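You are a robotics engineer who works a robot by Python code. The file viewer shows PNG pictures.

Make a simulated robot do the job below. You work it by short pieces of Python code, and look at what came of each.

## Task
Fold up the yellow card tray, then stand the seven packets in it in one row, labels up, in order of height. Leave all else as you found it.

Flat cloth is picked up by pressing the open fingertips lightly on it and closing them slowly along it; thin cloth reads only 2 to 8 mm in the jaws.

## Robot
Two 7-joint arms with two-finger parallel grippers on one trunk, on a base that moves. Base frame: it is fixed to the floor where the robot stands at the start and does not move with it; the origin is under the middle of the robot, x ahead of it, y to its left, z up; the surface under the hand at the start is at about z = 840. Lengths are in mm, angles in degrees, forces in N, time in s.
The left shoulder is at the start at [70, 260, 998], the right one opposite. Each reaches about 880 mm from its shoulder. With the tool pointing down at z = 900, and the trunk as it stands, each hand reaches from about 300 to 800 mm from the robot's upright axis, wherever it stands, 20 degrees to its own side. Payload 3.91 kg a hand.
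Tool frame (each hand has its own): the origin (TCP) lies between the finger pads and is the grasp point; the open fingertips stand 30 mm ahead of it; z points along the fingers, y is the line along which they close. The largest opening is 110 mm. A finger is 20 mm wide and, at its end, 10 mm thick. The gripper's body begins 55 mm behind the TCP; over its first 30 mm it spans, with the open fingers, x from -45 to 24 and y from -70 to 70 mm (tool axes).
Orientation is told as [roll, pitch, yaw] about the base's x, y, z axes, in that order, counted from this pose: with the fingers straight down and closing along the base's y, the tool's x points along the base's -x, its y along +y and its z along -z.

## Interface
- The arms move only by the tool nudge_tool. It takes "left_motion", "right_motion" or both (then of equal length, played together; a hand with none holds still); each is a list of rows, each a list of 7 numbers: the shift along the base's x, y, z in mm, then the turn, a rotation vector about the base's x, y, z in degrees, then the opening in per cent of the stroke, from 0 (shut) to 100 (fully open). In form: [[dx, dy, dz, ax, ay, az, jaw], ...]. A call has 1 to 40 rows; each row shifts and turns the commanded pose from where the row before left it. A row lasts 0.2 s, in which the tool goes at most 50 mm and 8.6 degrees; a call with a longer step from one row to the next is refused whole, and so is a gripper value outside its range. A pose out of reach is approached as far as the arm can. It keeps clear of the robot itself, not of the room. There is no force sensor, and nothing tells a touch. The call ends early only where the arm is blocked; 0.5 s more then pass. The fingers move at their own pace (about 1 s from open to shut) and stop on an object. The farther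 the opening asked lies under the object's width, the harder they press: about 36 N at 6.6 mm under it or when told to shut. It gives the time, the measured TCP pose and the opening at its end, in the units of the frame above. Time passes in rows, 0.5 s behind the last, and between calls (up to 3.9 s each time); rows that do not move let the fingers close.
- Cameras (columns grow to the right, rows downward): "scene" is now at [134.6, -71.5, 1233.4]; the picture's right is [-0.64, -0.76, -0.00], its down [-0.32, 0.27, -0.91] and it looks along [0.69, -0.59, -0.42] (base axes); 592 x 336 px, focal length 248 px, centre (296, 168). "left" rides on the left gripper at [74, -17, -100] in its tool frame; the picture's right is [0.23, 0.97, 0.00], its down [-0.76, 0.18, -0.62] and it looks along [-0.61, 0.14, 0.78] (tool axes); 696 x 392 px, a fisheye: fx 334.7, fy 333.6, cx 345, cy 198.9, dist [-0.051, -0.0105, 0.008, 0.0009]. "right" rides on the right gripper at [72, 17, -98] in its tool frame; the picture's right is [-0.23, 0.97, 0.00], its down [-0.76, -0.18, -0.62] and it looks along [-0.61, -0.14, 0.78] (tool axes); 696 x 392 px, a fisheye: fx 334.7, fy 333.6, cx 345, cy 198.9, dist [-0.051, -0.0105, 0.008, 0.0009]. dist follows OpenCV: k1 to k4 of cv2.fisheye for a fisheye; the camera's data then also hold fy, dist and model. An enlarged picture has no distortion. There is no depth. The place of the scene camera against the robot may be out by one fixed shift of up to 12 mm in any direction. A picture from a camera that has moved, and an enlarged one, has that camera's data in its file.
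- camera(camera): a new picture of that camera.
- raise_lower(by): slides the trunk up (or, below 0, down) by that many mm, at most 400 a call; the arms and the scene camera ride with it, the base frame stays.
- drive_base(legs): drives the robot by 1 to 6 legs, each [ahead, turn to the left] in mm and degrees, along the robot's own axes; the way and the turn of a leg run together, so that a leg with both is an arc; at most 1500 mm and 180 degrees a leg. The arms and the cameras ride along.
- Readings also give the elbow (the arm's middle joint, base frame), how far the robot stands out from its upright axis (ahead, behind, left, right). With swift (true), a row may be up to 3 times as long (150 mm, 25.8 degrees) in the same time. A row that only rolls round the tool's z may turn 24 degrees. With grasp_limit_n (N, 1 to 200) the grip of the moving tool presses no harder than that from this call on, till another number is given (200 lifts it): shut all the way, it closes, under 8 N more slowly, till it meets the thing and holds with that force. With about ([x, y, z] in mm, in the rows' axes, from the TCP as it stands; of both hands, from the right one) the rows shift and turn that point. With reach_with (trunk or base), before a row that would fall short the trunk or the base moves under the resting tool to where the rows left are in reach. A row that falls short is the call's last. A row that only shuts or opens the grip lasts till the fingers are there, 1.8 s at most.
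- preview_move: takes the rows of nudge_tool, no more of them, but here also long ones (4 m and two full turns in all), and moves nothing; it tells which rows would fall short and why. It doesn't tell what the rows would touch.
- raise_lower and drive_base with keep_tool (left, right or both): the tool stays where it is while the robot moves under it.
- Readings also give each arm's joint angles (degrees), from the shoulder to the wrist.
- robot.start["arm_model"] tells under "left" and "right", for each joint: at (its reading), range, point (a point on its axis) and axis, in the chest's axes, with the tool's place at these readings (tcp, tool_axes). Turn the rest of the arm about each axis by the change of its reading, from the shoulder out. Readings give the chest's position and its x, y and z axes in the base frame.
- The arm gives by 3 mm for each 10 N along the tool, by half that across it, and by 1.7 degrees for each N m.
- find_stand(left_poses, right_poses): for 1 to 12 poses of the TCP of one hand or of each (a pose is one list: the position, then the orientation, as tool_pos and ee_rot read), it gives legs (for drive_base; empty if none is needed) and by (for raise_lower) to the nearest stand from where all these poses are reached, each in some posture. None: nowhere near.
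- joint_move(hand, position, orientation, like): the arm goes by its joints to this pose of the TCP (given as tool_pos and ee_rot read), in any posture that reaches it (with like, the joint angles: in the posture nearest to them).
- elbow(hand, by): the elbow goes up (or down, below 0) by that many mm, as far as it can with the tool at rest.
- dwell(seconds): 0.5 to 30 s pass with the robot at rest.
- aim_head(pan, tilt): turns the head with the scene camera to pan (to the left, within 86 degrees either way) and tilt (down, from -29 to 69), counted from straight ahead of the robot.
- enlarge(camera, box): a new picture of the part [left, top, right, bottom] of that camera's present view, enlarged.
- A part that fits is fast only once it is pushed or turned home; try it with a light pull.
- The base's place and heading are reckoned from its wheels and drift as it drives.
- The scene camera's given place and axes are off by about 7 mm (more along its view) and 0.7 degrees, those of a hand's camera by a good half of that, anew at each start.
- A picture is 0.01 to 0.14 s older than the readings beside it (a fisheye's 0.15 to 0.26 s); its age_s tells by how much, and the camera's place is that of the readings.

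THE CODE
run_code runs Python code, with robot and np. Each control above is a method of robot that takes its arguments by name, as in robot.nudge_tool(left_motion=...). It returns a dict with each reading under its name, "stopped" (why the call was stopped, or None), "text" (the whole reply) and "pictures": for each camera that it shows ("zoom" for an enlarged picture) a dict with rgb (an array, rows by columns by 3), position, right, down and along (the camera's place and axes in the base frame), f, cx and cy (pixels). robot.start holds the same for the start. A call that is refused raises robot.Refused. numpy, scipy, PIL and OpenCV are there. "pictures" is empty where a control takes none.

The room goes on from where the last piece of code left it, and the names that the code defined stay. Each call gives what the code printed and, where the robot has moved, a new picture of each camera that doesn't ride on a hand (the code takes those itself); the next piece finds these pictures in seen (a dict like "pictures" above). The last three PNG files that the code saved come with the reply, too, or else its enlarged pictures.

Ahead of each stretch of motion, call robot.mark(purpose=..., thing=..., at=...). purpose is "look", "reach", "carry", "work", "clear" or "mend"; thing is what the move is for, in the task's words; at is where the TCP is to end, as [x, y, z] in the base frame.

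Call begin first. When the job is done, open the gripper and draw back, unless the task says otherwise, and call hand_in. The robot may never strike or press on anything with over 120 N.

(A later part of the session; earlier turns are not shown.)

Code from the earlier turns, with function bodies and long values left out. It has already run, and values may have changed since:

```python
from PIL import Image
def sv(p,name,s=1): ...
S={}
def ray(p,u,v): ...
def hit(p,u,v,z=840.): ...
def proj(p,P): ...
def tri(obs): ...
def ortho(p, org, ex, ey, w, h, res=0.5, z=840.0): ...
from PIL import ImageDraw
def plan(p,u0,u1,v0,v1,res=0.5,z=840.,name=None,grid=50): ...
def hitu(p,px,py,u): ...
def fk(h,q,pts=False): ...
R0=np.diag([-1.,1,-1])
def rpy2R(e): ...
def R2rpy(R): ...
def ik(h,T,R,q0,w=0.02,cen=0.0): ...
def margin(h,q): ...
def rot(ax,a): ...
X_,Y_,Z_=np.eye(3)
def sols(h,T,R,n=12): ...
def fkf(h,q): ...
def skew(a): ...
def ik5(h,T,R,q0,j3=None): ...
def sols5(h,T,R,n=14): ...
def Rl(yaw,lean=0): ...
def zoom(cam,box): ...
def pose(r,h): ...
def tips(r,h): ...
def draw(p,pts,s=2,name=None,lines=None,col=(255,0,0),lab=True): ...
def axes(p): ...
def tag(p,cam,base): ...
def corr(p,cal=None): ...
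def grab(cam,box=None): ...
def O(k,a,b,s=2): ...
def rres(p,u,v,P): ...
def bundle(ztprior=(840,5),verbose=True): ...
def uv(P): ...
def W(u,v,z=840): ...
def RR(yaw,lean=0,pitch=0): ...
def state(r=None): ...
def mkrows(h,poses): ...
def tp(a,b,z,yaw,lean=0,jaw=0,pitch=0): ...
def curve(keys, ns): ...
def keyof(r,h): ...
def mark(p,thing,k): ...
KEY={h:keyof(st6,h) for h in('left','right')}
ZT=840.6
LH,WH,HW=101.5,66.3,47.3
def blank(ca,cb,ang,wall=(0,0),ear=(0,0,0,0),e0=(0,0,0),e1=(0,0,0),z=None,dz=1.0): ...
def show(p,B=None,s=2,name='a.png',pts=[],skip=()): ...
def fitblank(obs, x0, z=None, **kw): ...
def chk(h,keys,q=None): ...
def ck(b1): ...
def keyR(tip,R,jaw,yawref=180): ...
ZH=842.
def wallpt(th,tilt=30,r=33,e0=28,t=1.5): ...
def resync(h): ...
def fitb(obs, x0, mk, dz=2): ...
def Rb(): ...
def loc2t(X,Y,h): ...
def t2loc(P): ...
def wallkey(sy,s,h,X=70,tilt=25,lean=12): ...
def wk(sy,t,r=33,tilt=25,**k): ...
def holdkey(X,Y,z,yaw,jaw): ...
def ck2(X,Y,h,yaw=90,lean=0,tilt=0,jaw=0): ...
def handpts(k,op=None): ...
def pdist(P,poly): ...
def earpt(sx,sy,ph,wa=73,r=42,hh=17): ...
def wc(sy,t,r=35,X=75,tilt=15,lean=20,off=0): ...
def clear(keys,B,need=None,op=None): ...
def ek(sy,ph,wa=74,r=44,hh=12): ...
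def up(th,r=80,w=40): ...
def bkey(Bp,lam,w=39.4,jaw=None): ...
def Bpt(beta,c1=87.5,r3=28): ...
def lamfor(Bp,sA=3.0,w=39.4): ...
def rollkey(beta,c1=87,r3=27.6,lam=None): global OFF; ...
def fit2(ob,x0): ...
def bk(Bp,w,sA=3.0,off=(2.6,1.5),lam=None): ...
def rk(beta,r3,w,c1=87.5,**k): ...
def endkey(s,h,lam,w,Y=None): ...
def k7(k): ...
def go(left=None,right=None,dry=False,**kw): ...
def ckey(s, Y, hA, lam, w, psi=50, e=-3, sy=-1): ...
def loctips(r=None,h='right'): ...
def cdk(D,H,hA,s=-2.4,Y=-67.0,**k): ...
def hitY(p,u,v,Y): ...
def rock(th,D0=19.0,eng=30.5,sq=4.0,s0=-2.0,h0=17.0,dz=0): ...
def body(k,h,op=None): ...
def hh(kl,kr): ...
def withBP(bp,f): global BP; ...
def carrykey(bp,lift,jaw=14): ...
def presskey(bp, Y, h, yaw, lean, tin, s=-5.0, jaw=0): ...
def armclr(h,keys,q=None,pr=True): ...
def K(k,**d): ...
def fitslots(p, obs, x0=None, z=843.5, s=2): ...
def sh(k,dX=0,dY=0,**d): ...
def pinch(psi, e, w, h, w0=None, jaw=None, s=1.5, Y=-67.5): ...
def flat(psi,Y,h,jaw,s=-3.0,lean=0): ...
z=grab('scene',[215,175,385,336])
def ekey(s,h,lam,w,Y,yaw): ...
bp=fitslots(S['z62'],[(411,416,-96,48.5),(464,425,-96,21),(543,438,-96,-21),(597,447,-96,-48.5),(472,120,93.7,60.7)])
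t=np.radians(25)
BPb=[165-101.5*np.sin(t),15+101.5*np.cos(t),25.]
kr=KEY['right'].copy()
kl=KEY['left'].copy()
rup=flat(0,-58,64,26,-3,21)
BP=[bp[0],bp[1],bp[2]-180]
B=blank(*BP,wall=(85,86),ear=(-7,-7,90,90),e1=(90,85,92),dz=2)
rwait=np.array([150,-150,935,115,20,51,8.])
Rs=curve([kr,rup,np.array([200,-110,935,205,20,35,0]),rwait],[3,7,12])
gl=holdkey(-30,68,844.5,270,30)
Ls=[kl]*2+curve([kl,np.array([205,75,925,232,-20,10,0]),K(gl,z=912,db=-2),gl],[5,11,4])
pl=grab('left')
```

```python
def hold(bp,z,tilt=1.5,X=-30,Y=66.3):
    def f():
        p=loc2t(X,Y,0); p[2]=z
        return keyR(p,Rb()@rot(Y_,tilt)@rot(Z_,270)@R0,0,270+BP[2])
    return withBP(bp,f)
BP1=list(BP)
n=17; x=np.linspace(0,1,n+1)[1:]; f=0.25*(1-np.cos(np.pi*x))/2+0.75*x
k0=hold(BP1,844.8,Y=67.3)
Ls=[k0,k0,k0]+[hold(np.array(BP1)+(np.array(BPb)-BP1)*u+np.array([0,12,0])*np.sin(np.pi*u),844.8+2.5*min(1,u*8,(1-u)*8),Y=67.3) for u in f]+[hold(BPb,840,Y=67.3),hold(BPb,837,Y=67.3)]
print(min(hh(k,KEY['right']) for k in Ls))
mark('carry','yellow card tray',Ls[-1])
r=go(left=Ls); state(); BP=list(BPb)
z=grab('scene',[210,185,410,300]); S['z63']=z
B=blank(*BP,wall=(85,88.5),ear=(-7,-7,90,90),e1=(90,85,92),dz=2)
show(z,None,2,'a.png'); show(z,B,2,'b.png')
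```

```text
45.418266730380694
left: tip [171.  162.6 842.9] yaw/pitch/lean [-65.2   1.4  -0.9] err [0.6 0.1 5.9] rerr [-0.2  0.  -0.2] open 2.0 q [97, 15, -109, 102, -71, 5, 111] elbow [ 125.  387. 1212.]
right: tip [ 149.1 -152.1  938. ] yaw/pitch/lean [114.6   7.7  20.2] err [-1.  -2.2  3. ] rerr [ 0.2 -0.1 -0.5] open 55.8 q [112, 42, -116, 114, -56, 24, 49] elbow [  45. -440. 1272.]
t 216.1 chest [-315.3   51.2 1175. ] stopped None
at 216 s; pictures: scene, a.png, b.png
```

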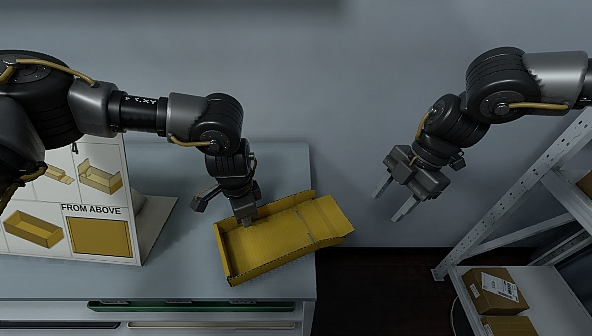

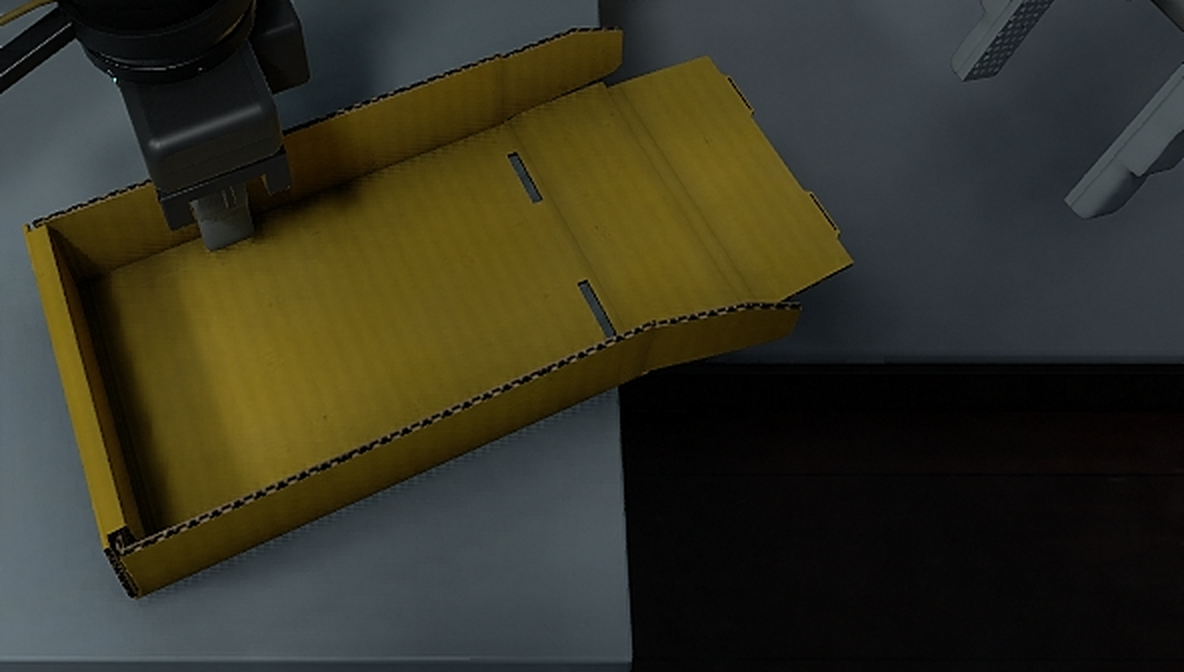

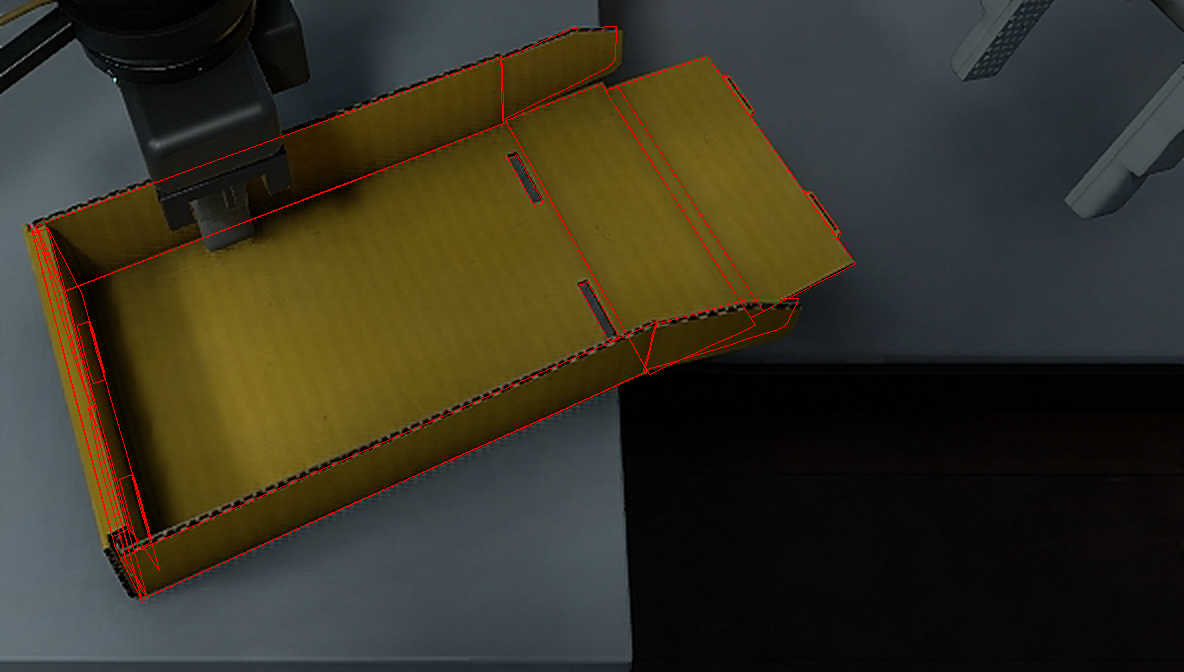

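```python
OFF=np.array([0.5,1.5,-2,0,0,0,0])
def earkey(sy,ph,wa,r=43,h=17,gap=0,w=None,dz=0,lean=22):
    p=np.radians(ph); t=np.radians(wa); y0=WH+(h+3)*np.cos(t)
    off=1.2+gap+9.4*abs(np.sin(p))+5*abs(np.cos(p))
    X=99.5+r*np.cos(p)+off*np.sin(p); Yo=y0-r*np.sin(p)+off*np.cos(p)      # |Y| of the pushing finger's middle
    clr=WH+47*np.cos(t)+1.2+5
    if w is None: w=52 if ph<110 else min(52,clr-(Yo+5))
    return ck2(X+dz*np.tan(np.radians(lean))*0,sy*(Yo+5+w/2),h+dz,90,lean,0,w/1.1)+OFF
def earseq(sy,wa):
    ks=[earkey(sy,ph,wa) for ph in(5,28,50,72,94,116,136,153,166)]
    X=99.5-43; Yc=sy*(WH-1.0+(0.6 if sy>0 else 0.3))
    c=ck2(X,Yc,17,90,22,0,5.5/1.1)+OFF
    return ks+[c,c,c]
def earup(sy):
    Yc=sy*(WH-2); return [ck2(60,Yc,21,90,22,0,22/1.1)+OFF,ck2(68,Yc,40,90,22,0,44/1.1)+OFF,ck2(78,Yc-sy*2,64,90,22,0,52/1.1)+OFF]
s0=earkey(-1,-10,85,gap=7); s0u=K(s0,dz=48)
A1=curve([KEY['right'],s0u,s0],[4,3]); E1=earseq(-1,85)
for k in A1[-1:]+E1+earup(-1): print(t2loc(k[:3]).round(1),round(k[5]*1.1,1),round(hh(KEY['left'],k)))
B=blank(*BP,wall=(85,88.5),ear=(-10,-7,90,90),e1=(90,85,92),dz=2); clear(A1,B)
for ph,k in zip((5,28,50,72,94,116,136,153,166),E1): clear([k],{n:v for n,v in blank(*BP,wall=(85,88.5),ear=(ph,-7,90,90),e1=(90,85,92),dz=2).items() if n!='ear0'})
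E2=earseq(1,88.5); print([round(hh(KEY['left'],k)) for k in E2+earup(1)])
go(right=A1+E1+earup(-1),dry=True)
```

```text
[ 138.1 -120.    15. ] 52.0 163
[ 141.8 -101.2   15. ] 52.0 161
[141.  -86.6  15. ] 52.0 153
[134.9 -72.5  15. ] 52.0 142
[122.8 -60.7  15. ] 52.0 126
[106.3 -54.3  15. ] 52.0 109
[ 90.1 -51.8  15. ] 47.4 93
[ 75.3 -54.7  15. ] 41.6 81
[ 64.5 -59.6  15. ] 31.9 75
[ 58.6 -64.5  15. ] 22.0 73
[ 55.4 -64.5  15. ] 5.5 71
[ 55.4 -64.5  15. ] 5.5 71
[ 55.4 -64.5  15. ] 5.5 71
[ 58.9 -63.2  19. ] 22.0 73
[ 66.9 -63.2  38. ] 44.0 77
[ 76.9 -61.2  62. ] 52.0 79
ear0:74 ear0:50 ear0:32 ear0:21 ear0:11 ear0:6 ear0:5
end00:11
end00:11
end00:11
end00:11
end00:11
wall0:5
wall0:5
wall0:5
wall0:5
[119, 118, 112, 100, 83, 67, 53, 43, 37, 34, 34, 34, 36, 45, 55]
right rows 22 max step 42.6 max turn 0.7
every row is in reach
at 216 s; pictures: scene
```

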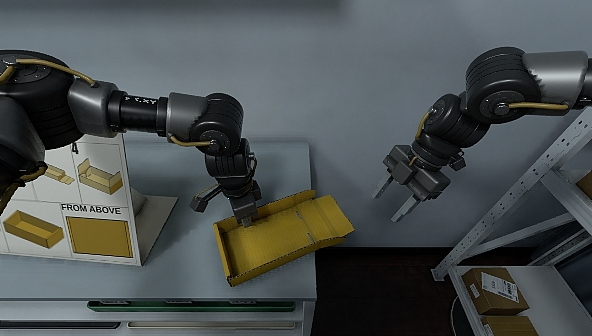

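```python
mark('work','yellow card tray: fold the near ear',E1[-1])
r=go(right=A1+E1[:-1]); state(); loctips()
z=grab('scene',[250,165,390,280]); show(z,None,2,'a.png')
pr=grab('right'); Image.fromarray(pr['rgb']).resize((1392,784),Image.LANCZOS).save('b.png')
```

```text
left: tip [167.8 162.5 844.1] yaw/pitch/lean [-65.5   1.2  -0.9] err [-2.7  0.   7.1] rerr [-0.3 -0.1 -0.5] open 2.0 q [97, 15, -110, 103, -70, 4, 111] elbow [ 121.  386. 1213.]
right: tip [ 89.   25.6 857.4] yaw/pitch/lean [112.6   8.4  20.1] err [ 1.6 -4.   0.5] rerr [-0.2 -0.4 -1. ] open 8.1 q [98, 18, -111, 117, -49, 4, 74] elbow [ 127. -293. 1216.]
t 220.1 chest [-314.4   49.5 1177.7] stopped None
0 [-50.9 -60.3  19.1]
1 [-32.4 -60.5  11.7]
2 [-51.1 -68.4  19.1]
3 [-32.5 -68.6  11.7]
at 220 s; pictures: scene, a.png, b.png
```

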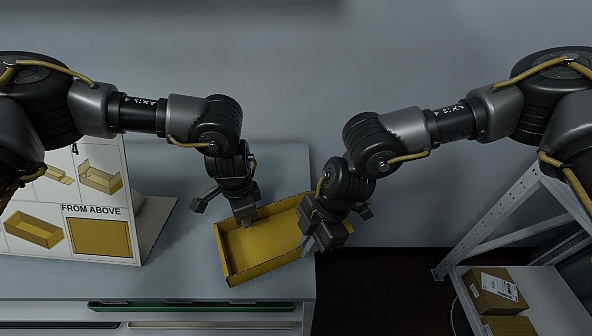

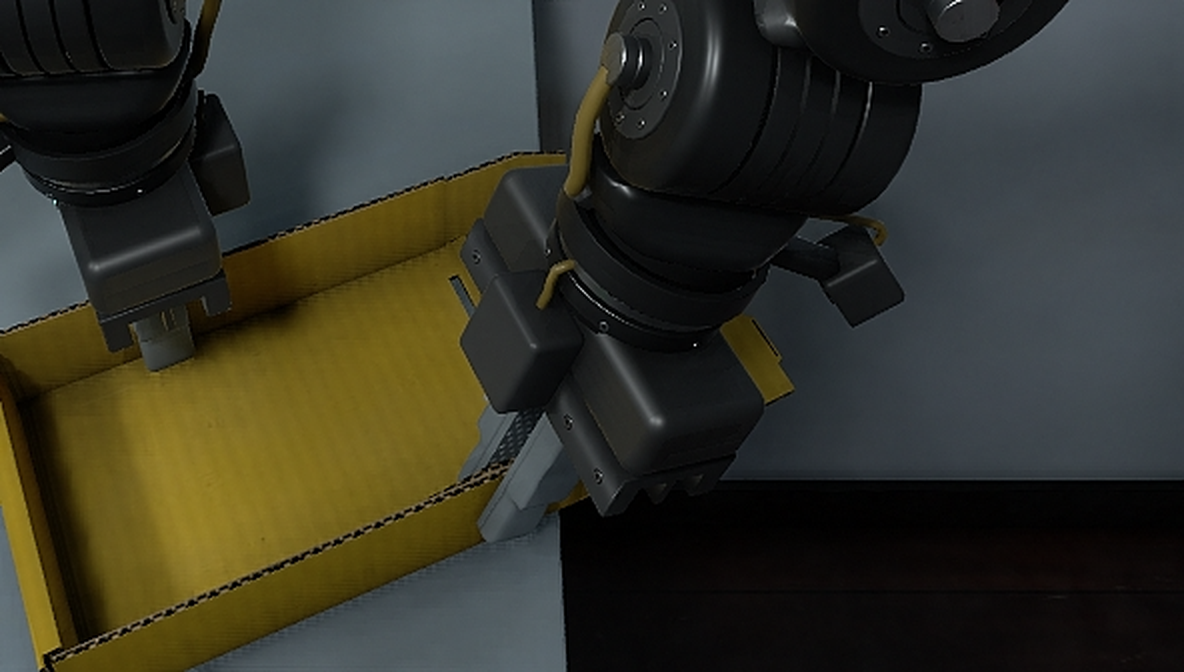

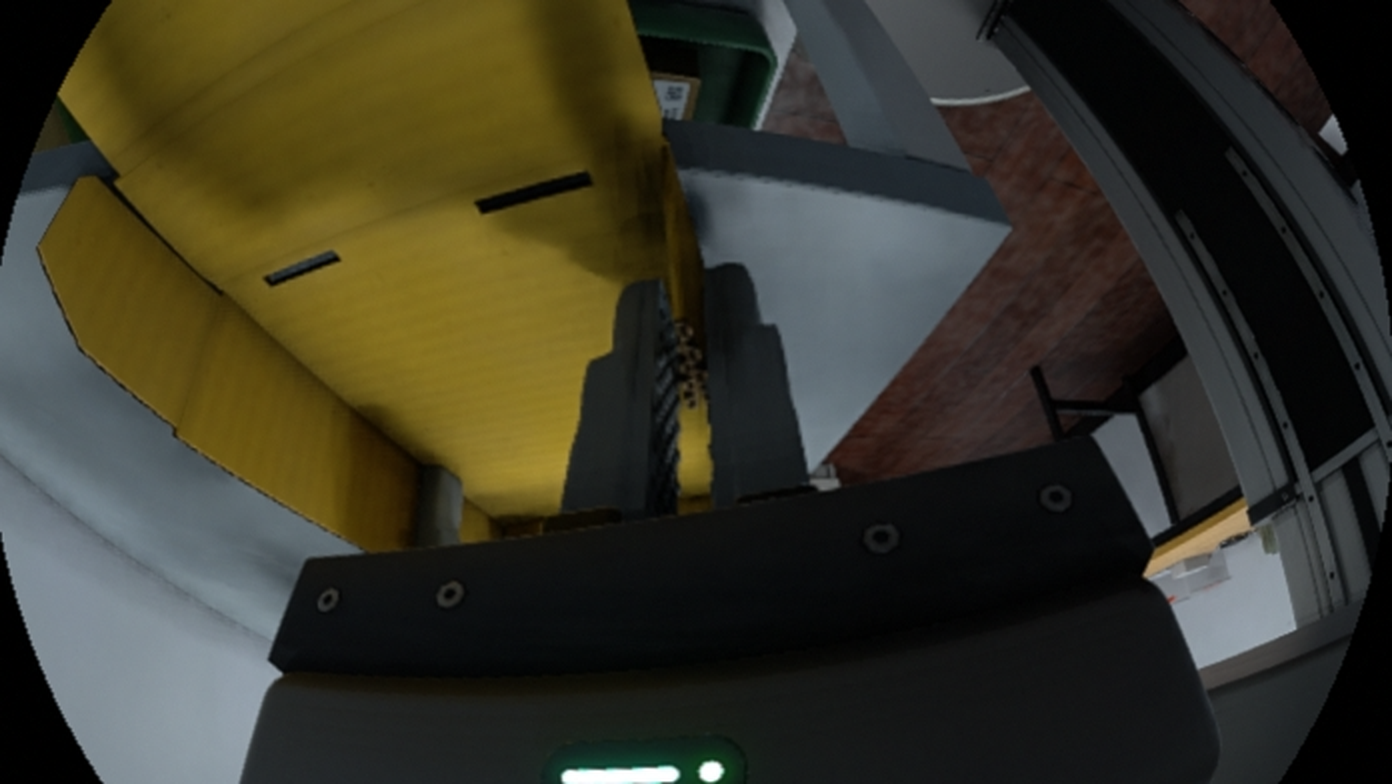

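```python
U1=earup(-1); s1=earkey(1,-7,88.5,gap=7); s1u=K(s1,dz=50)
mid=ck2(125,25,72,90,22,0,52/1.1)+OFF
A2=curve([U1[-1],mid,K(s1u,dz=-4),s1],[3,3,3])
E2=earseq(1,88.5)[:-1]; E2[-1]=K(E2[-1],jaw=6.5/1.1); E2[-2]=E2[-1]
B=blank(*BP,wall=(85,88.5),ear=(86,-7,90,90),e1=(90,85,92),dz=2); clear(A2,B,need=3.5)
mark('work','yellow card tray: fold the far ear',E2[-1])
r=go(right=U1+A2+E2); state(); loctips()
z=grab('scene',[230,165,390,280]); show(z,None,2,'a.png')
pr=grab('right'); Image.fromarray(pr['rgb']).resize((1392,784),Image.LANCZOS).save('b.png')
```

```text
wall0:16 ear0:24 ear1:24 ear1:28 ear1:22 ear1:21 ear1:14 ear1:9 ear1:7
left: tip [167.7 162.6 844.1] yaw/pitch/lean [-65.4   0.7  -0.6] err [-3.1 -0.   7.1] rerr [-0.  -0.7 -0.4] open 2.0 q [97, 15, -110, 103, -71, 4, 112] elbow [ 123.  387. 1211.]
right: tip [204.   77.5 858.1] yaw/pitch/lean [113.    9.4  19.7] err [-2.1 -7.4  1.2] rerr [-0.5  0.4 -0.3] open 8.5 q [97, 7, -113, 84, -51, 22, 58] elbow [ 137. -220. 1209.]
t 224.8 chest [-315.4   48.9 1175. ] stopped None
0 [-49.5  66.1  19.8]
1 [-30.9  65.9  12.4]
2 [-49.5  57.6  19.9]
3 [-30.9  57.4  12.5]
at 225 s; pictures: scene, a.png, b.png
```

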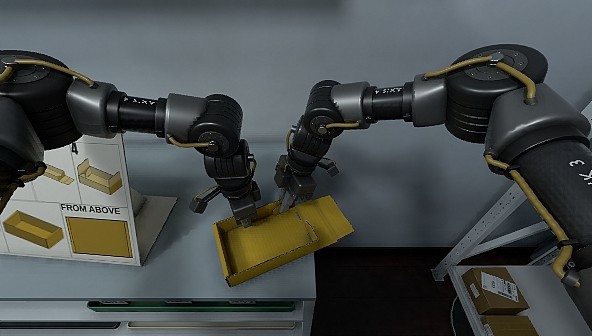

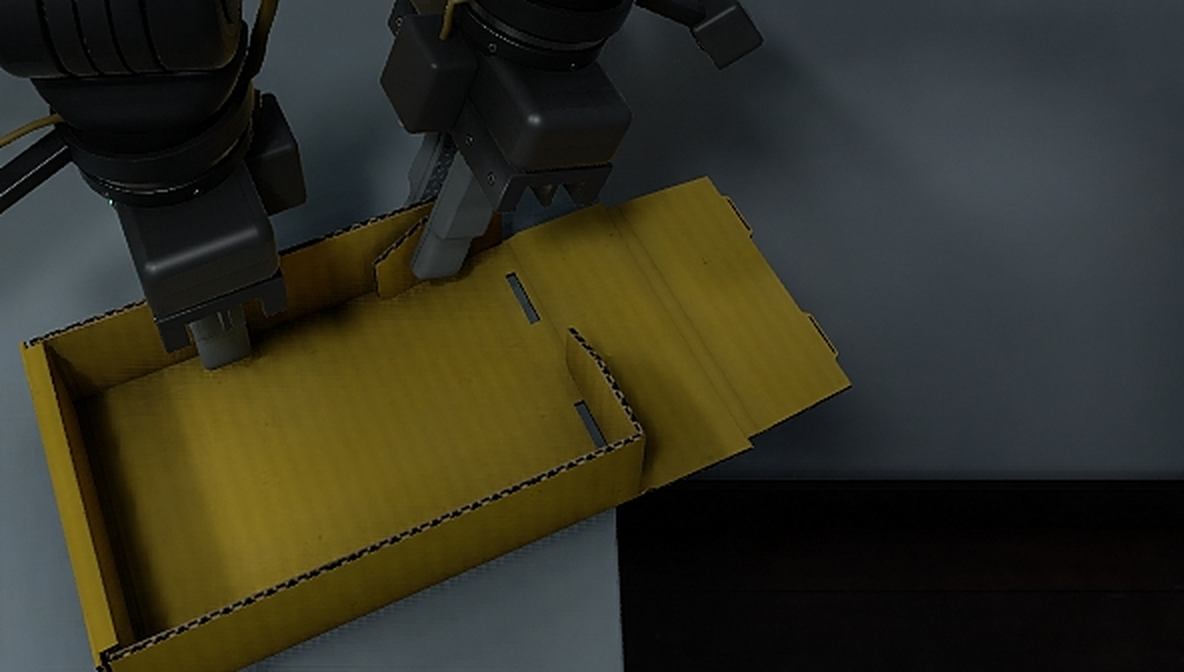

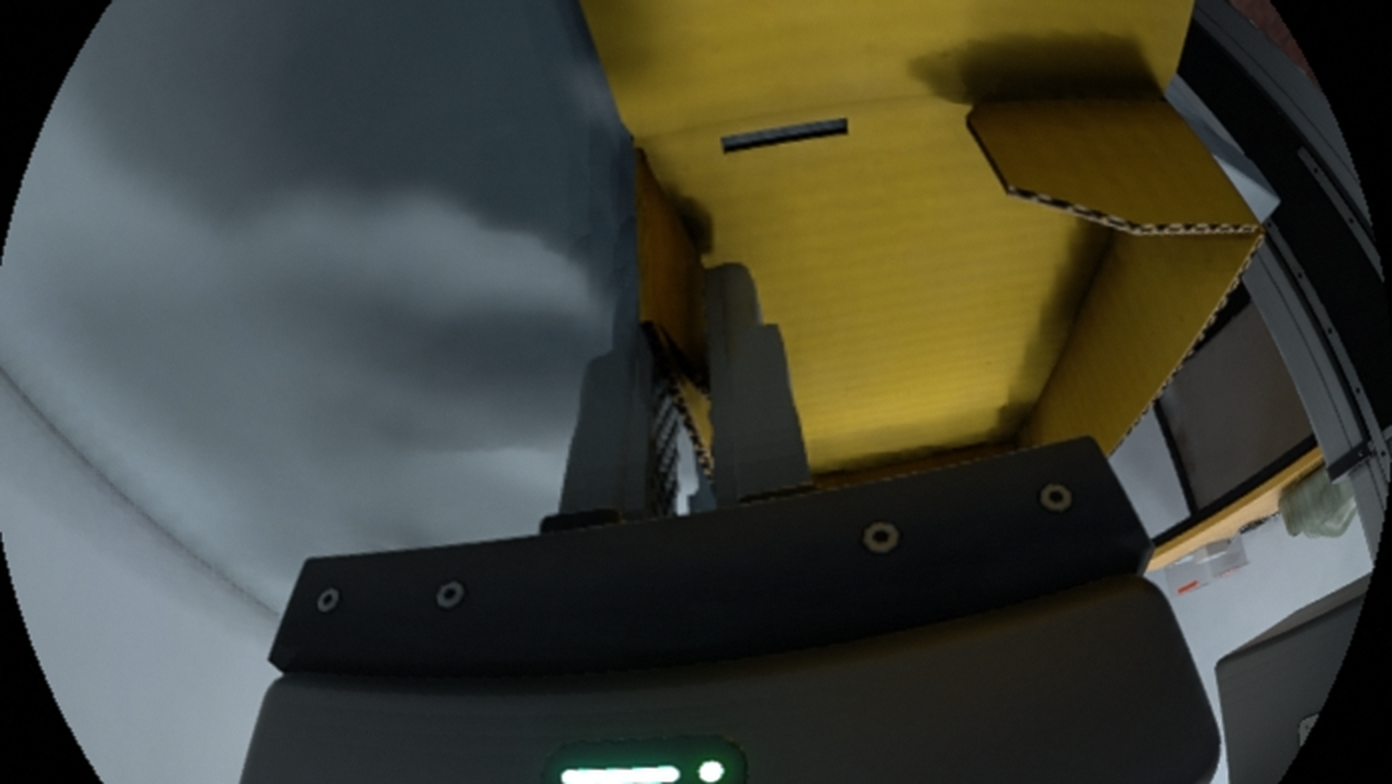

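```python
from scipy.optimize import minimize
dv=lambda a:np.array([np.cos(np.radians(a)),np.sin(np.radians(a))])
def flapB(t1,be,r3):
    t2=be*0.53; return 49*dv(t1)+7*dv(t1+t2)+r3*dv(t1+be)+1.2*dv(t1+be-90)
def padB(t1,be,r3,lam):
    C=flapB(t1,be,r3); ph=t1+be; n=np.array([-np.cos(np.radians(lam)),np.sin(np.radians(lam))]); ax=-np.array([np.sin(np.radians(lam)),np.cos(np.radians(lam))]); m=dv(ph-90)
    if ph+lam<165: return C+3*m-7*n+3*ax
    if ph+lam<195: f=(ph+lam-165)/30; return (C+3*m-7*n+3*ax)*(1-f)+C*f
    return C
def rollpose(t1,be,r3,lam=None,w=None,rA=None):
    if rA is None:
        Bp=padB(t1,be,r3,lam); A=Bp-w*np.array([-np.cos(np.radians(lam)),np.sin(np.radians(lam))])
    else:
        A=rA*dv(t1)+1.4*dv(t1-90); lam=60
        for i in range(6):
            d=padB(t1,be,r3,lam)-A; lam=np.degrees(np.arctan2(d[1],-d[0])); w=np.linalg.norm(d)
    return np.array([A[0],A[1],lam,w])
RP=[rollpose(0,0,29,88,40),rollpose(11,9,29,88,40),rollpose(22,17,29,88,40),rollpose(33,26,29,88,41),rollpose(43,35,29,87,43),rollpose(51,45,29,85,46)]
RP+=[rollpose(t,b,r,rA=a) for t,b,r,a in((58,53,29,30),(65,59,29,29.5),(73,64,29,29),(81,70,29,28),(87,78,29,26),(88.5,92,29,23),(88.5,106,29,21),(88.5,120,29,19.5),(88.5,133,30,18),(88.5,145,31,17.5),(88.5,155,32.5,16.5),(88.5,163,34,15.5),(88.5,169,36,14.5))]
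print(np.array(RP).round(1))
def fingers(p):
    A=p[:2]; a=np.radians(p[2]); n=np.array([-np.cos(a),np.sin(a)]); bk_=np.array([np.sin(a),np.cos(a)]); out=[]
    for P,s in((A,-1),(A+p[3]*n,1)): out.append(np.array([P+s*n*y+bk_*x for x,y in((0,0),(0,7),(1,9),(3,10),(27,10),(27,15),(85,15),(85,0))]))
    return out
def chain(q):
    c=np.cumsum(q); P=[np.zeros(2)]
    for L,t in zip((49,7,49.5),c): P.append(P[-1]+L*dv(t))
    return np.array(P)
im=Image.new('RGB',(1400,1000),'white'); d=ImageDraw.Draw(im)
ST=[(0,0),(11,9),(22,17),(33,26),(43,35),(51,45),(58,53),(65,59),(73,64),(81,70),(87,78),(88.5,92),(88.5,106),(88.5,120),(88.5,133),(88.5,145),(88.5,155),(88.5,163),(88.5,169)]
for i,(p,(t,b)) in enumerate(zip(RP,ST)):
    ox,oy=(i%5)*280+90,(i//5)*250+160; T=lambda P:[(ox+1.25*x,oy-1.25*y) for x,y in P]
    d.line(T([(-70,0),(0,0)]),fill='orange',width=3); d.line(T(chain([t,b*.53,b*.47])),fill='orange',width=3); d.line(T([(-70,47),(-2,47),(-2,0)]),fill='grey')
    for F in fingers(p): d.polygon(T(F),outline='black')
im.save('a.png')
```

```text
[[ 83.6 -51.3  88.   40. ]
 [ 82.2 -29.9  88.   40. ]
 [ 75.3 -10.1  88.   40. ]
 [ 63.1   6.4  88.   41. ]
 [ 48.9  17.   87.   43. ]
 [ 35.1  24.7  85.   46. ]
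 [ 17.1  24.7  90.1  51.3]
 [ 13.7  26.1  79.8  50.7]
 [  9.8  27.3  69.1  50.2]
 [  5.8  27.4  58.2  49.7]
 [  2.8  25.9  49.1  49.2]
 [  2.   23.   42.3  47.1]
 [  1.9  21.   36.8  43.4]
 [  1.9  19.5  31.3  38.5]
 [  1.9  18.   25.6  33.7]
 [  1.9  17.5  18.8  28.3]
 [  1.8  16.5  12.5  23.6]
 [  1.8  15.5   6.7  19.6]
 [  1.8  14.5  -0.4  16.5]]
at 225 s; pictures: a.png
```

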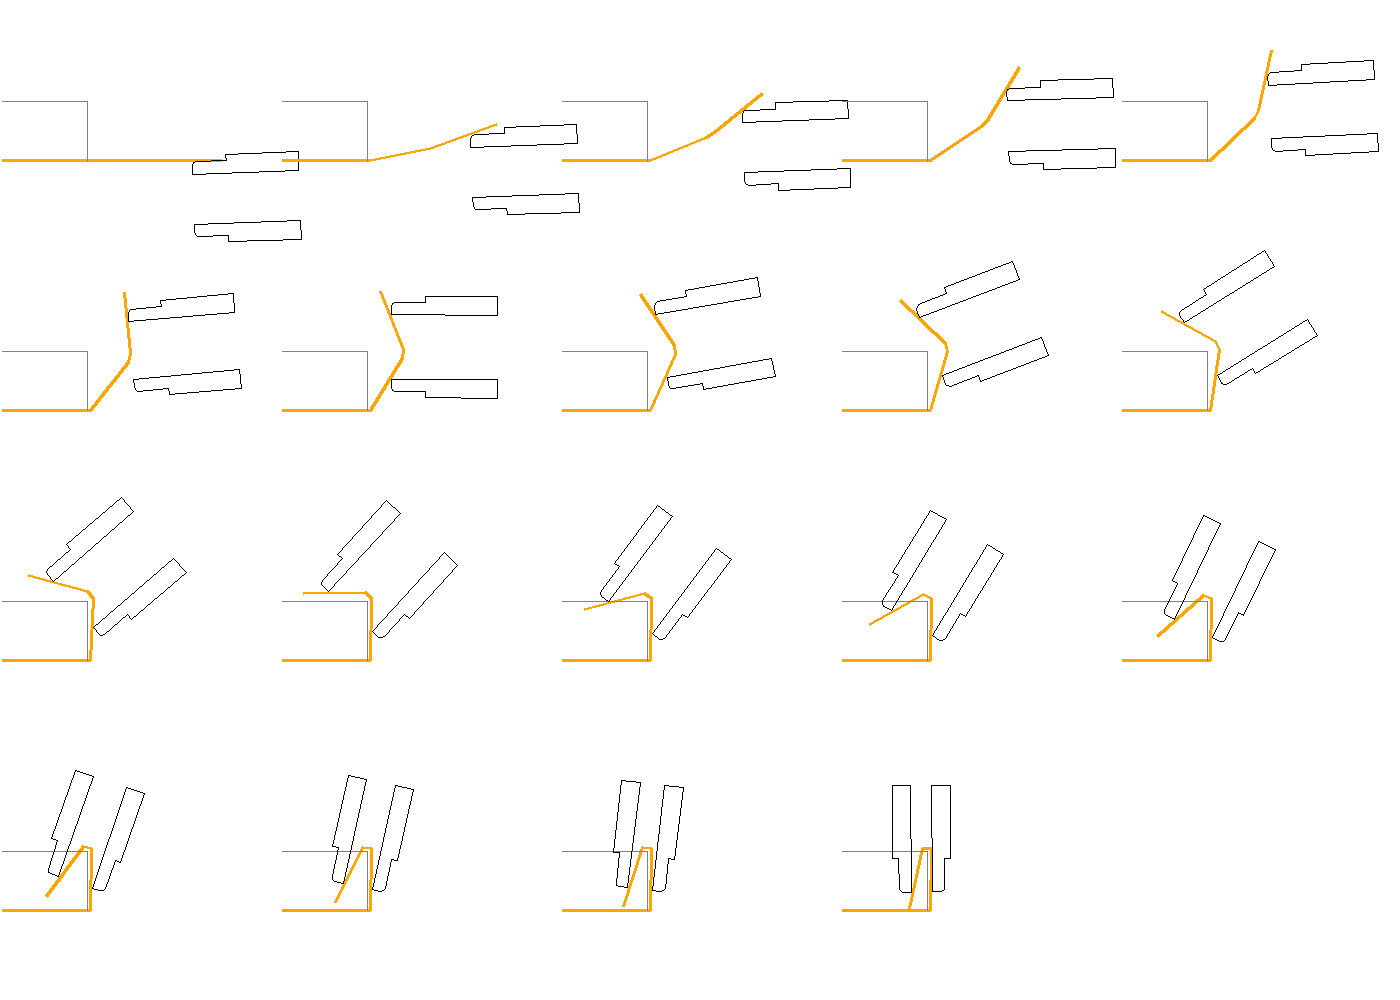

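```python
RP=[rollpose(0,0,28,88,50),rollpose(11,9,28,88,50),rollpose(22,17,28,88,50),rollpose(33,26,28,88,50),rollpose(43,35,28,88,50),rollpose(51,44,28,88,50)]+RP[6:]
for i in range(6,11): RP[i][3]=50
RP[6][2]=87; RP[6][0]=17.6; RP[11][3]=46.8
YR=-30
def rkey(p,Y=None,lean=0):
    a=np.radians(p[2]); c=np.array([LH+p[0],YR if Y is None else Y,p[1]])+p[3]/2*np.array([-np.cos(a),0,np.sin(a)])
    return keyR(loc2t(*c),Rb()@rot(Y_,-lean)@rot(X_,p[2])@rot(Z_,180)@R0,p[3]/1.1,180+BP[2])
U2=[k+np.array([0,-2,0,0,0,0,0]) for k in earup(1)]
j=50/1.1
way=[U2[-1],ck2(140,45,76,108,32,0,j),ck2(205,10,55,140,55,0,j),ck2(230,-24,2,170,78,0,j),ck2(220,YR,-43,180,88,0,j),rkey(RP[0]+[1,-6,0,0])]
A3=curve(way,[3,5,5,3,2])
B=blank(*BP,wall=(85,88.5),ear=(84,84,90,90),e1=(90,85,92),dz=2); clear(A3,B,need=4.5); chk('right',A3[::3]+A3[-1:])
mark('reach','yellow card tray: under the end flap',A3[-1])
r=go(right=U2+A3); state(); loctips()
z=grab('scene',[230,165,430,290]); S['z64']=z; show(z,B,2,'a.png')
z=grab('scene',[280,185,350,255]); S['z64b']=z; show(z,None,2,'b.png')
pr=grab('right'); Image.fromarray(pr['rgb']).resize((1392,784),Image.LANCZOS).save('c.png')
```

```text
ear1:22 wall1:35 wall1:45 wall1:55 end02:54 end02:45 end02:38 end02:34 end02:33 end02:32 end02:31 end02:33 end02:33 end02:23 end02:19 end02:18 end02:9 end02:7
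  r [217, 39, 911, 119, 23, 46, 10] q [99, 14, -106, 86, -57, 26, 48] e 0.0 m 27.0 elbow [ 129. -270. 1228.] wrist [ 256.  -45. 1111.]
  r [222, -18, 917, 135, 33, 45, 14] q [96, 26, -103, 86, -55, 34, 20] e 0.0 m 29.0 elbow [ 113. -343. 1202.] wrist [ 277. -136. 1094.]
  r [219, -63, 903, 150, 48, 45, 19] q [88, 33, -100, 80, -53, 46, -10] e 0.0 m 31.0 elbow [  93. -389. 1159.] wrist [ 291. -217. 1044.]
  r [211, -95, 880, 164, 62, 45, 22] q [80, 36, -100, 71, -52, 60, -39] e 0.0 m 32.0 elbow [  79. -403. 1116.] wrist [ 295. -275.  974.]
  r [198, -112, 844, 176, 77, 45, 24] q [73, 34, -104, 60, -48, 77, -65] e 0.0 m 36.0 elbow [  76. -390. 1071.] wrist [ 289. -307.  890.]
  r [188, -105, 799, 181, 88, 45, 25] q [64, 30, -109, 51, -12, 89, -51] e 0.0 m 26.0 elbow [  61. -373. 1014.] wrist [ 281. -304.  807.]
  r [173, -73, 800, 181, 88, 45, 25] q [63, 29, -103, 55, -35, 83, -69] e 0.0 m 32.0 elbow [  65. -362. 1012.] wrist [ 266. -272.  807.]
left: tip [167.7 162.6 844. ] yaw/pitch/lean [-65.3   1.3  -0.9] err [-2.7  0.1  7. ] rerr [-0.3 -0.  -0.3] open 2.0 q [97, 15, -110, 103, -70, 4, 111] elbow [ 123.  384. 1214.]
right: tip [173.3 -74.4 801. ] yaw/pitch/lean [-179.1   25.    87.7] err [ 0.3 -1.4  1.3] rerr [-0.1  0.   0. ] open 50.6 q [63, 31, -110, 58, -1, 82, -42] elbow [  58. -376. 1013.]
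t 230.2 chest [-316.    50.1 1178.4] stopped None
0 [ 83.6 -40.2 -15.7]
1 [ 83.6 -20.2 -15.7]
2 [ 85.4 -40.3 -66.3]
3 [ 85.4 -20.3 -66.3]
at 230 s; pictures: scene, a.png, b.png, c.png
```

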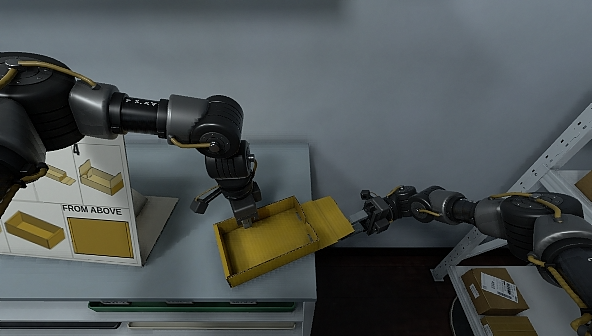

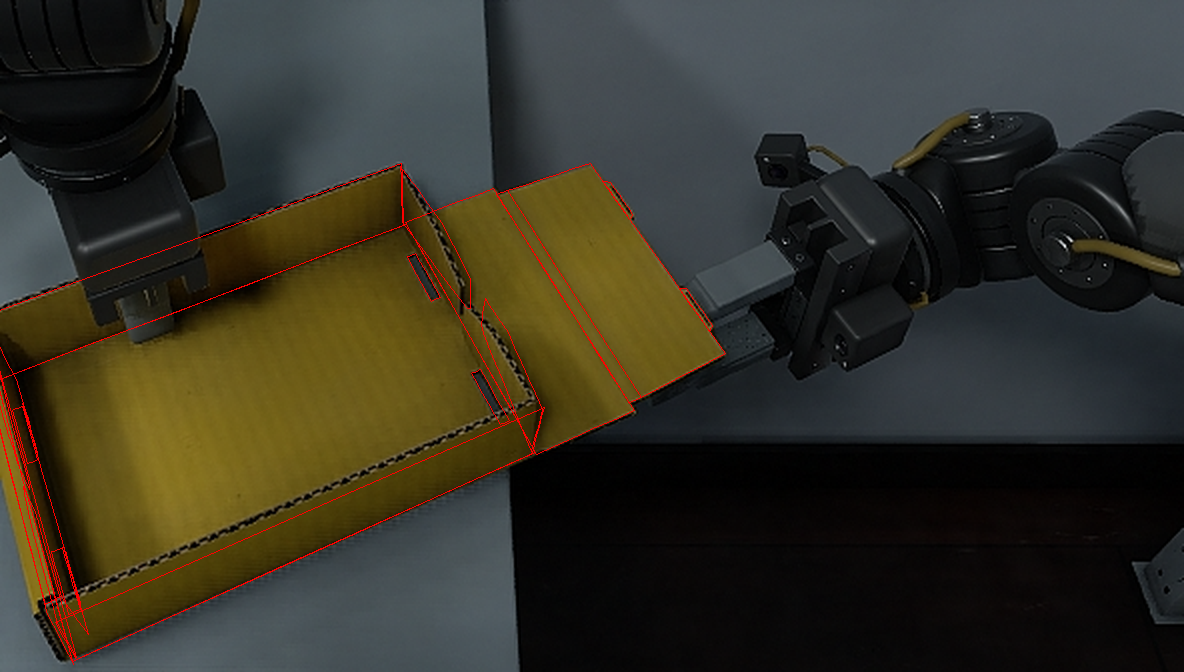

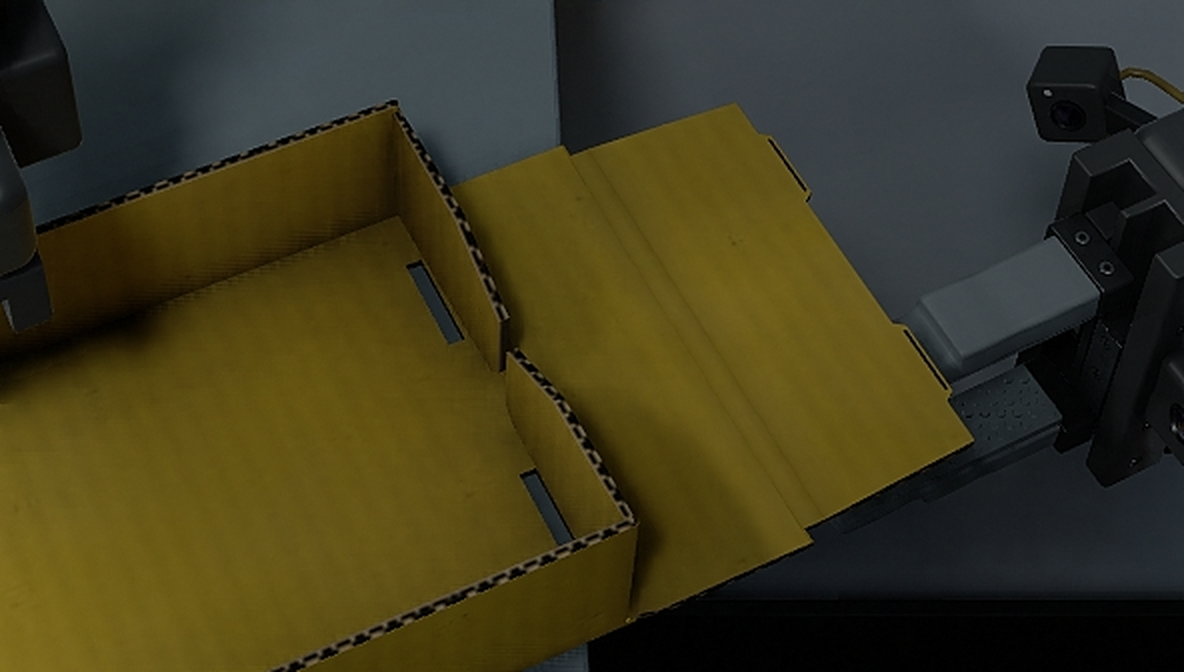

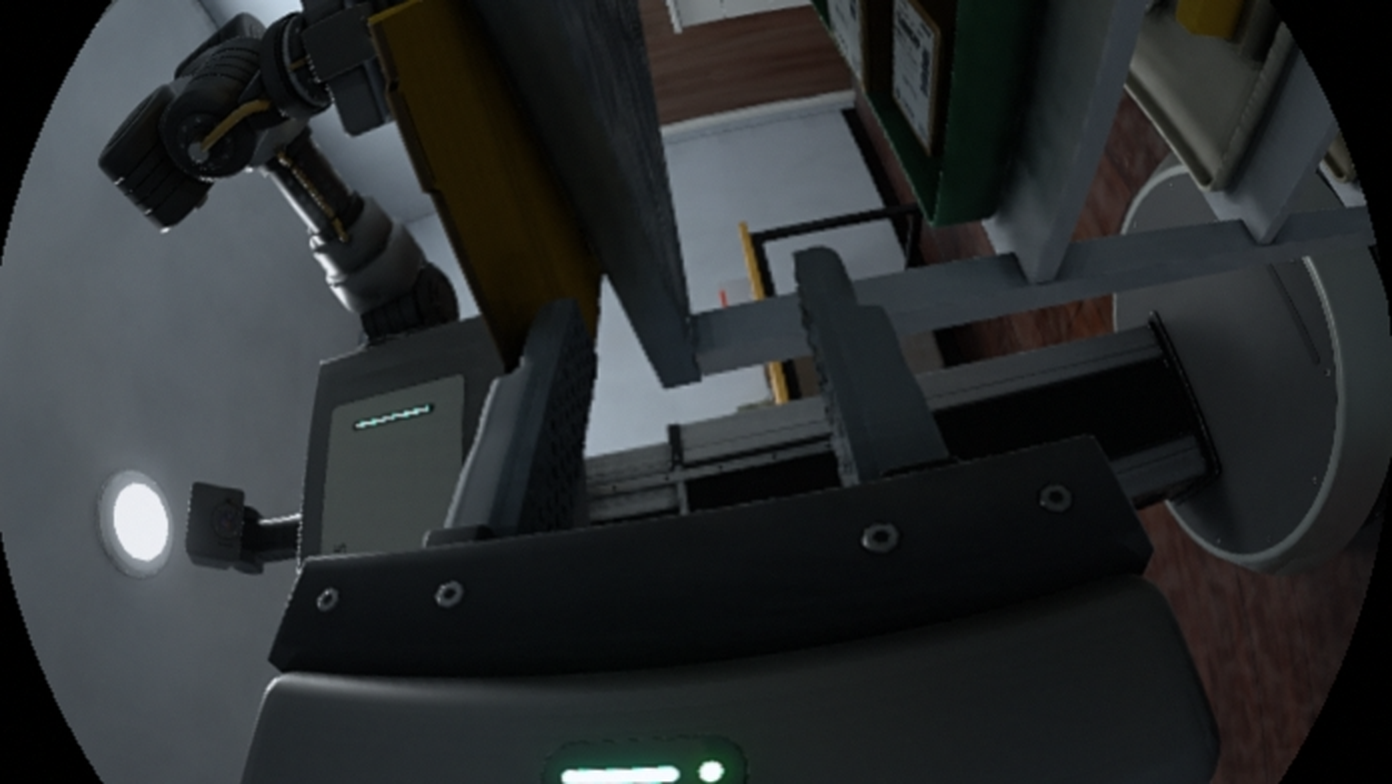

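```python
OF2=np.array([0,0.8,-1,0,0,0,0])
Rs=[rkey(p)+OF2 for p in RP[:8]]
mark('work','yellow card tray: raise the end flap',Rs[-1])
r=go(right=Rs); state(); loctips()
z=grab('scene',[275,170,365,260]); B=blank(*BP,wall=(89,88.5),ear=(88,88,90,90),e0=(65,31,28),e1=(90,85,92),dz=2); show(z,B,2,'a.png',skip=('floor','wall','slot','end1','ear')); show(z,None,2,'b.png')
pr=grab('right'); Image.fromarray(pr['rgb']).resize((1392,784),Image.LANCZOS).save('c.png')
```

```text
left: tip [167.7 162.6 843.9] yaw/pitch/lean [-65.4   1.3  -0.9] err [-2.7  0.1  6.9] rerr [-0.3 -0.  -0.4] open 2.0 q [97, 15, -109, 103, -70, 4, 111] elbow [ 120.  388. 1211.]
right: tip [142.4  -7.8 893.8] yaw/pitch/lean [-175.3   24.6   78.9] err [ 0.7 -2.5  2. ] rerr [0.1 0.1 0. ] open 50.4 q [77, 37, -112, 89, -5, 56, -35] elbow [  72. -410. 1095.]
t 232.3 chest [-314.3   50.6 1176.7] stopped None
0 [  6.7 -40.1  76.6]
1 [  6.7 -20.1  76.6]
2 [ 15.5 -40.1  27. ]
3 [ 15.5 -20.1  27. ]
at 232 s; pictures: scene, a.png, b.png, c.png
```

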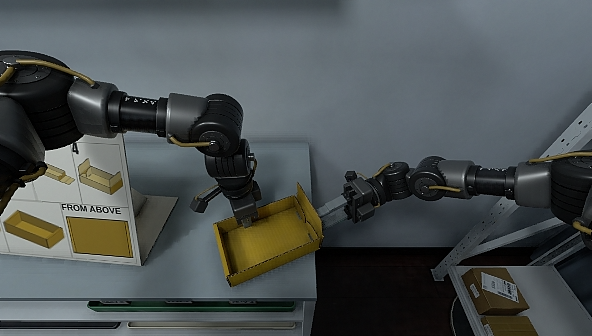

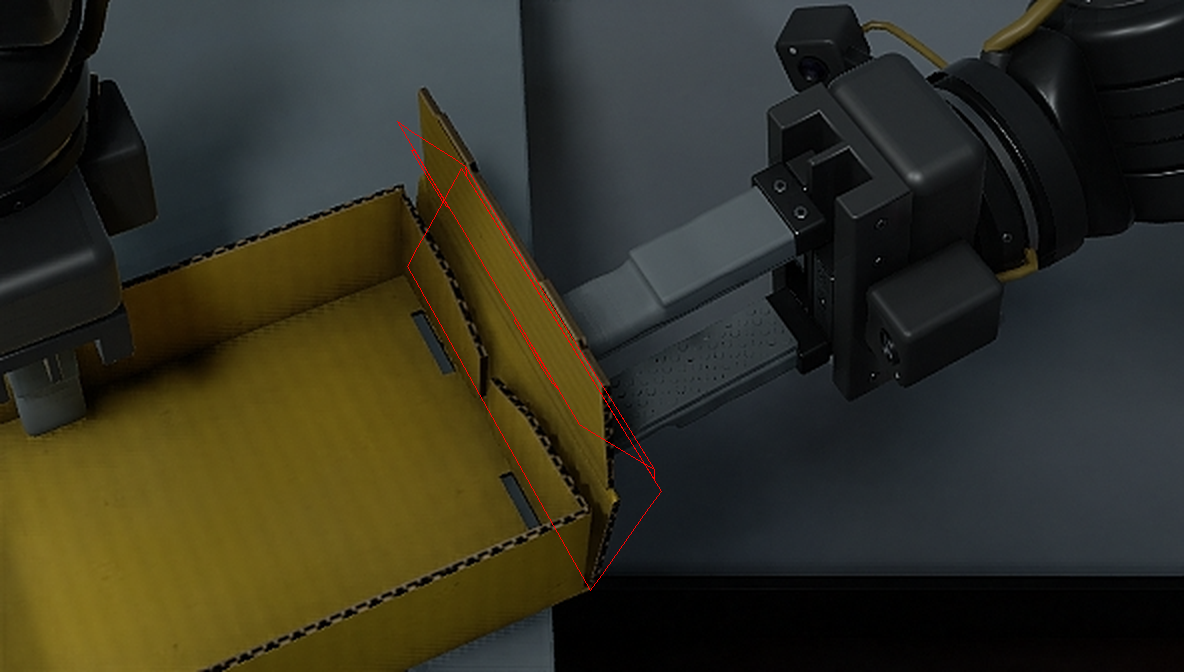

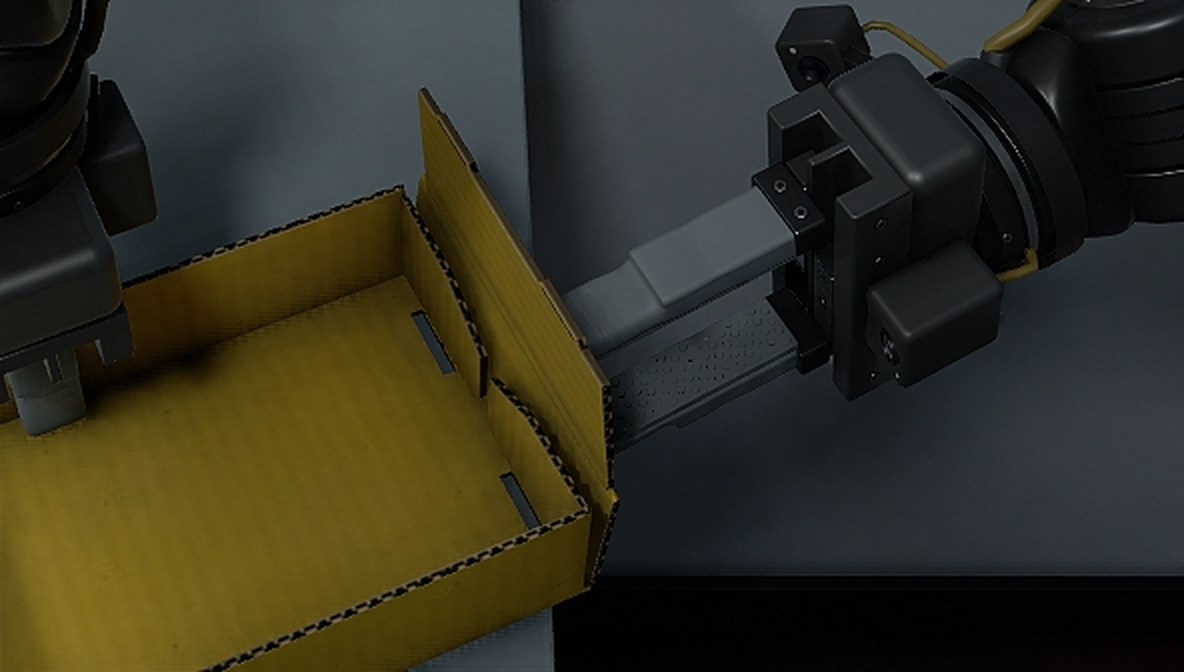

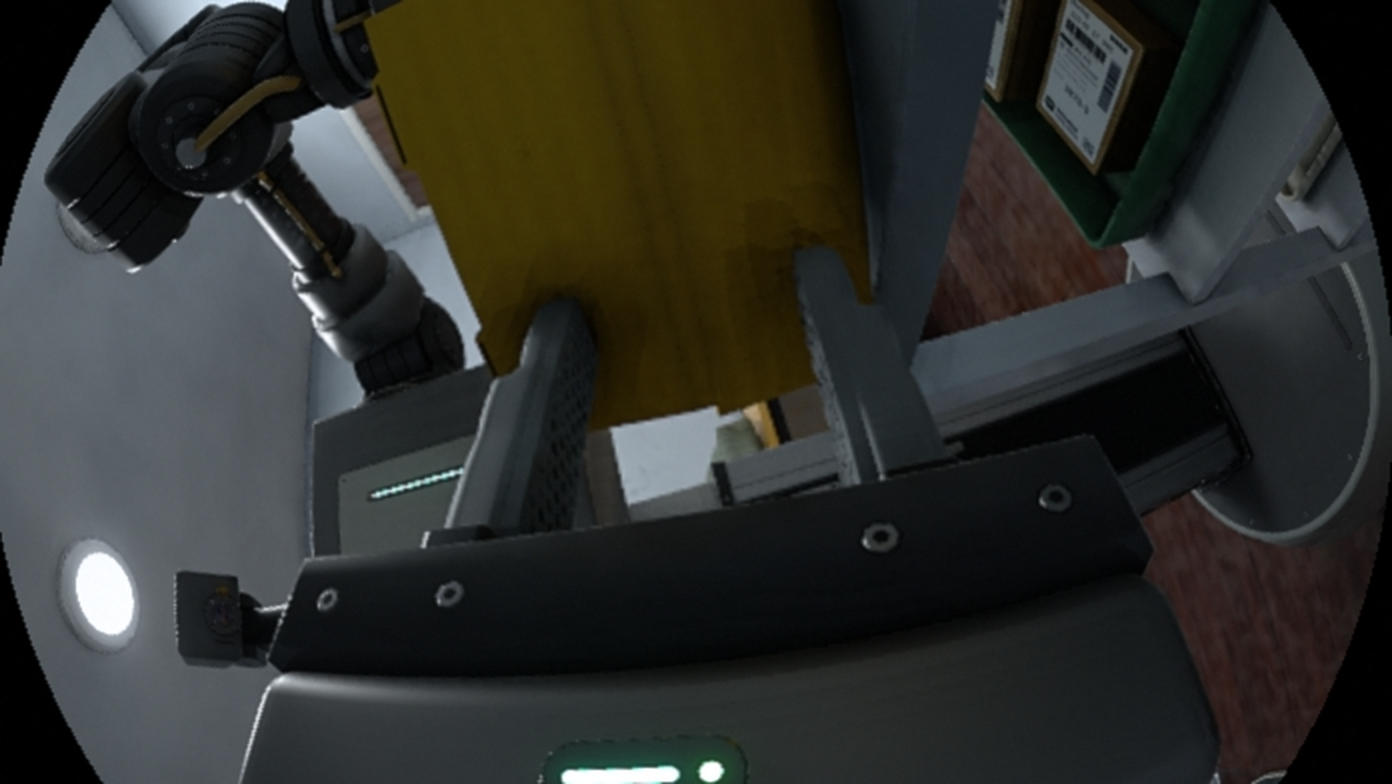

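```python
OF2=np.array([0,1.2,-1.5,0,0,0,0])
Rs=[rkey(p)+OF2 for p in RP[8:13]]
mark('work','yellow card tray: roll the end wall over the ears',Rs[-1])
r=go(right=Rs); state(); loctips()
z=grab('scene',[275,170,365,260]); B=blank(*BP,wall=(89,88.5),ear=(88,88,90,90),e0=(89,56,50),e1=(90,85,92),dz=2); show(z,B,2,'a.png',skip=('floor','wall','slot','end1','ear')); show(z,None,2,'b.png')
pr=grab('right'); Image.fromarray(pr['rgb']).resize((1392,784),Image.LANCZOS).save('c.png')
```

```text
left: tip [167.6 162.5 843.9] yaw/pitch/lean [-65.3   1.2  -0.9] err [-2.9  0.1  6.9] rerr [-0.3 -0.1 -0.3] open 2.0 q [97, 15, -109, 103, -71, 4, 111] elbow [ 120.  388. 1211.]
right: tip [132.7  14.5 876.9] yaw/pitch/lean [-159.5   14.5   34.4] err [ 1.3 -3.1  2.4] rerr [ 0.3 -0.1 -0.1] open 43.5 q [101, 25, -122, 107, -29, 22, -28] elbow [ 114. -341. 1225.]
t 234.3 chest [-315.3   49.8 1175.8] stopped None
0 [-30.6 -39.5  48. ]
1 [-30.6 -19.5  48.1]
2 [  4.1 -39.5  21.8]
3 [  4.2 -19.5  21.9]
at 234 s; pictures: scene, a.png, b.png, c.png
```

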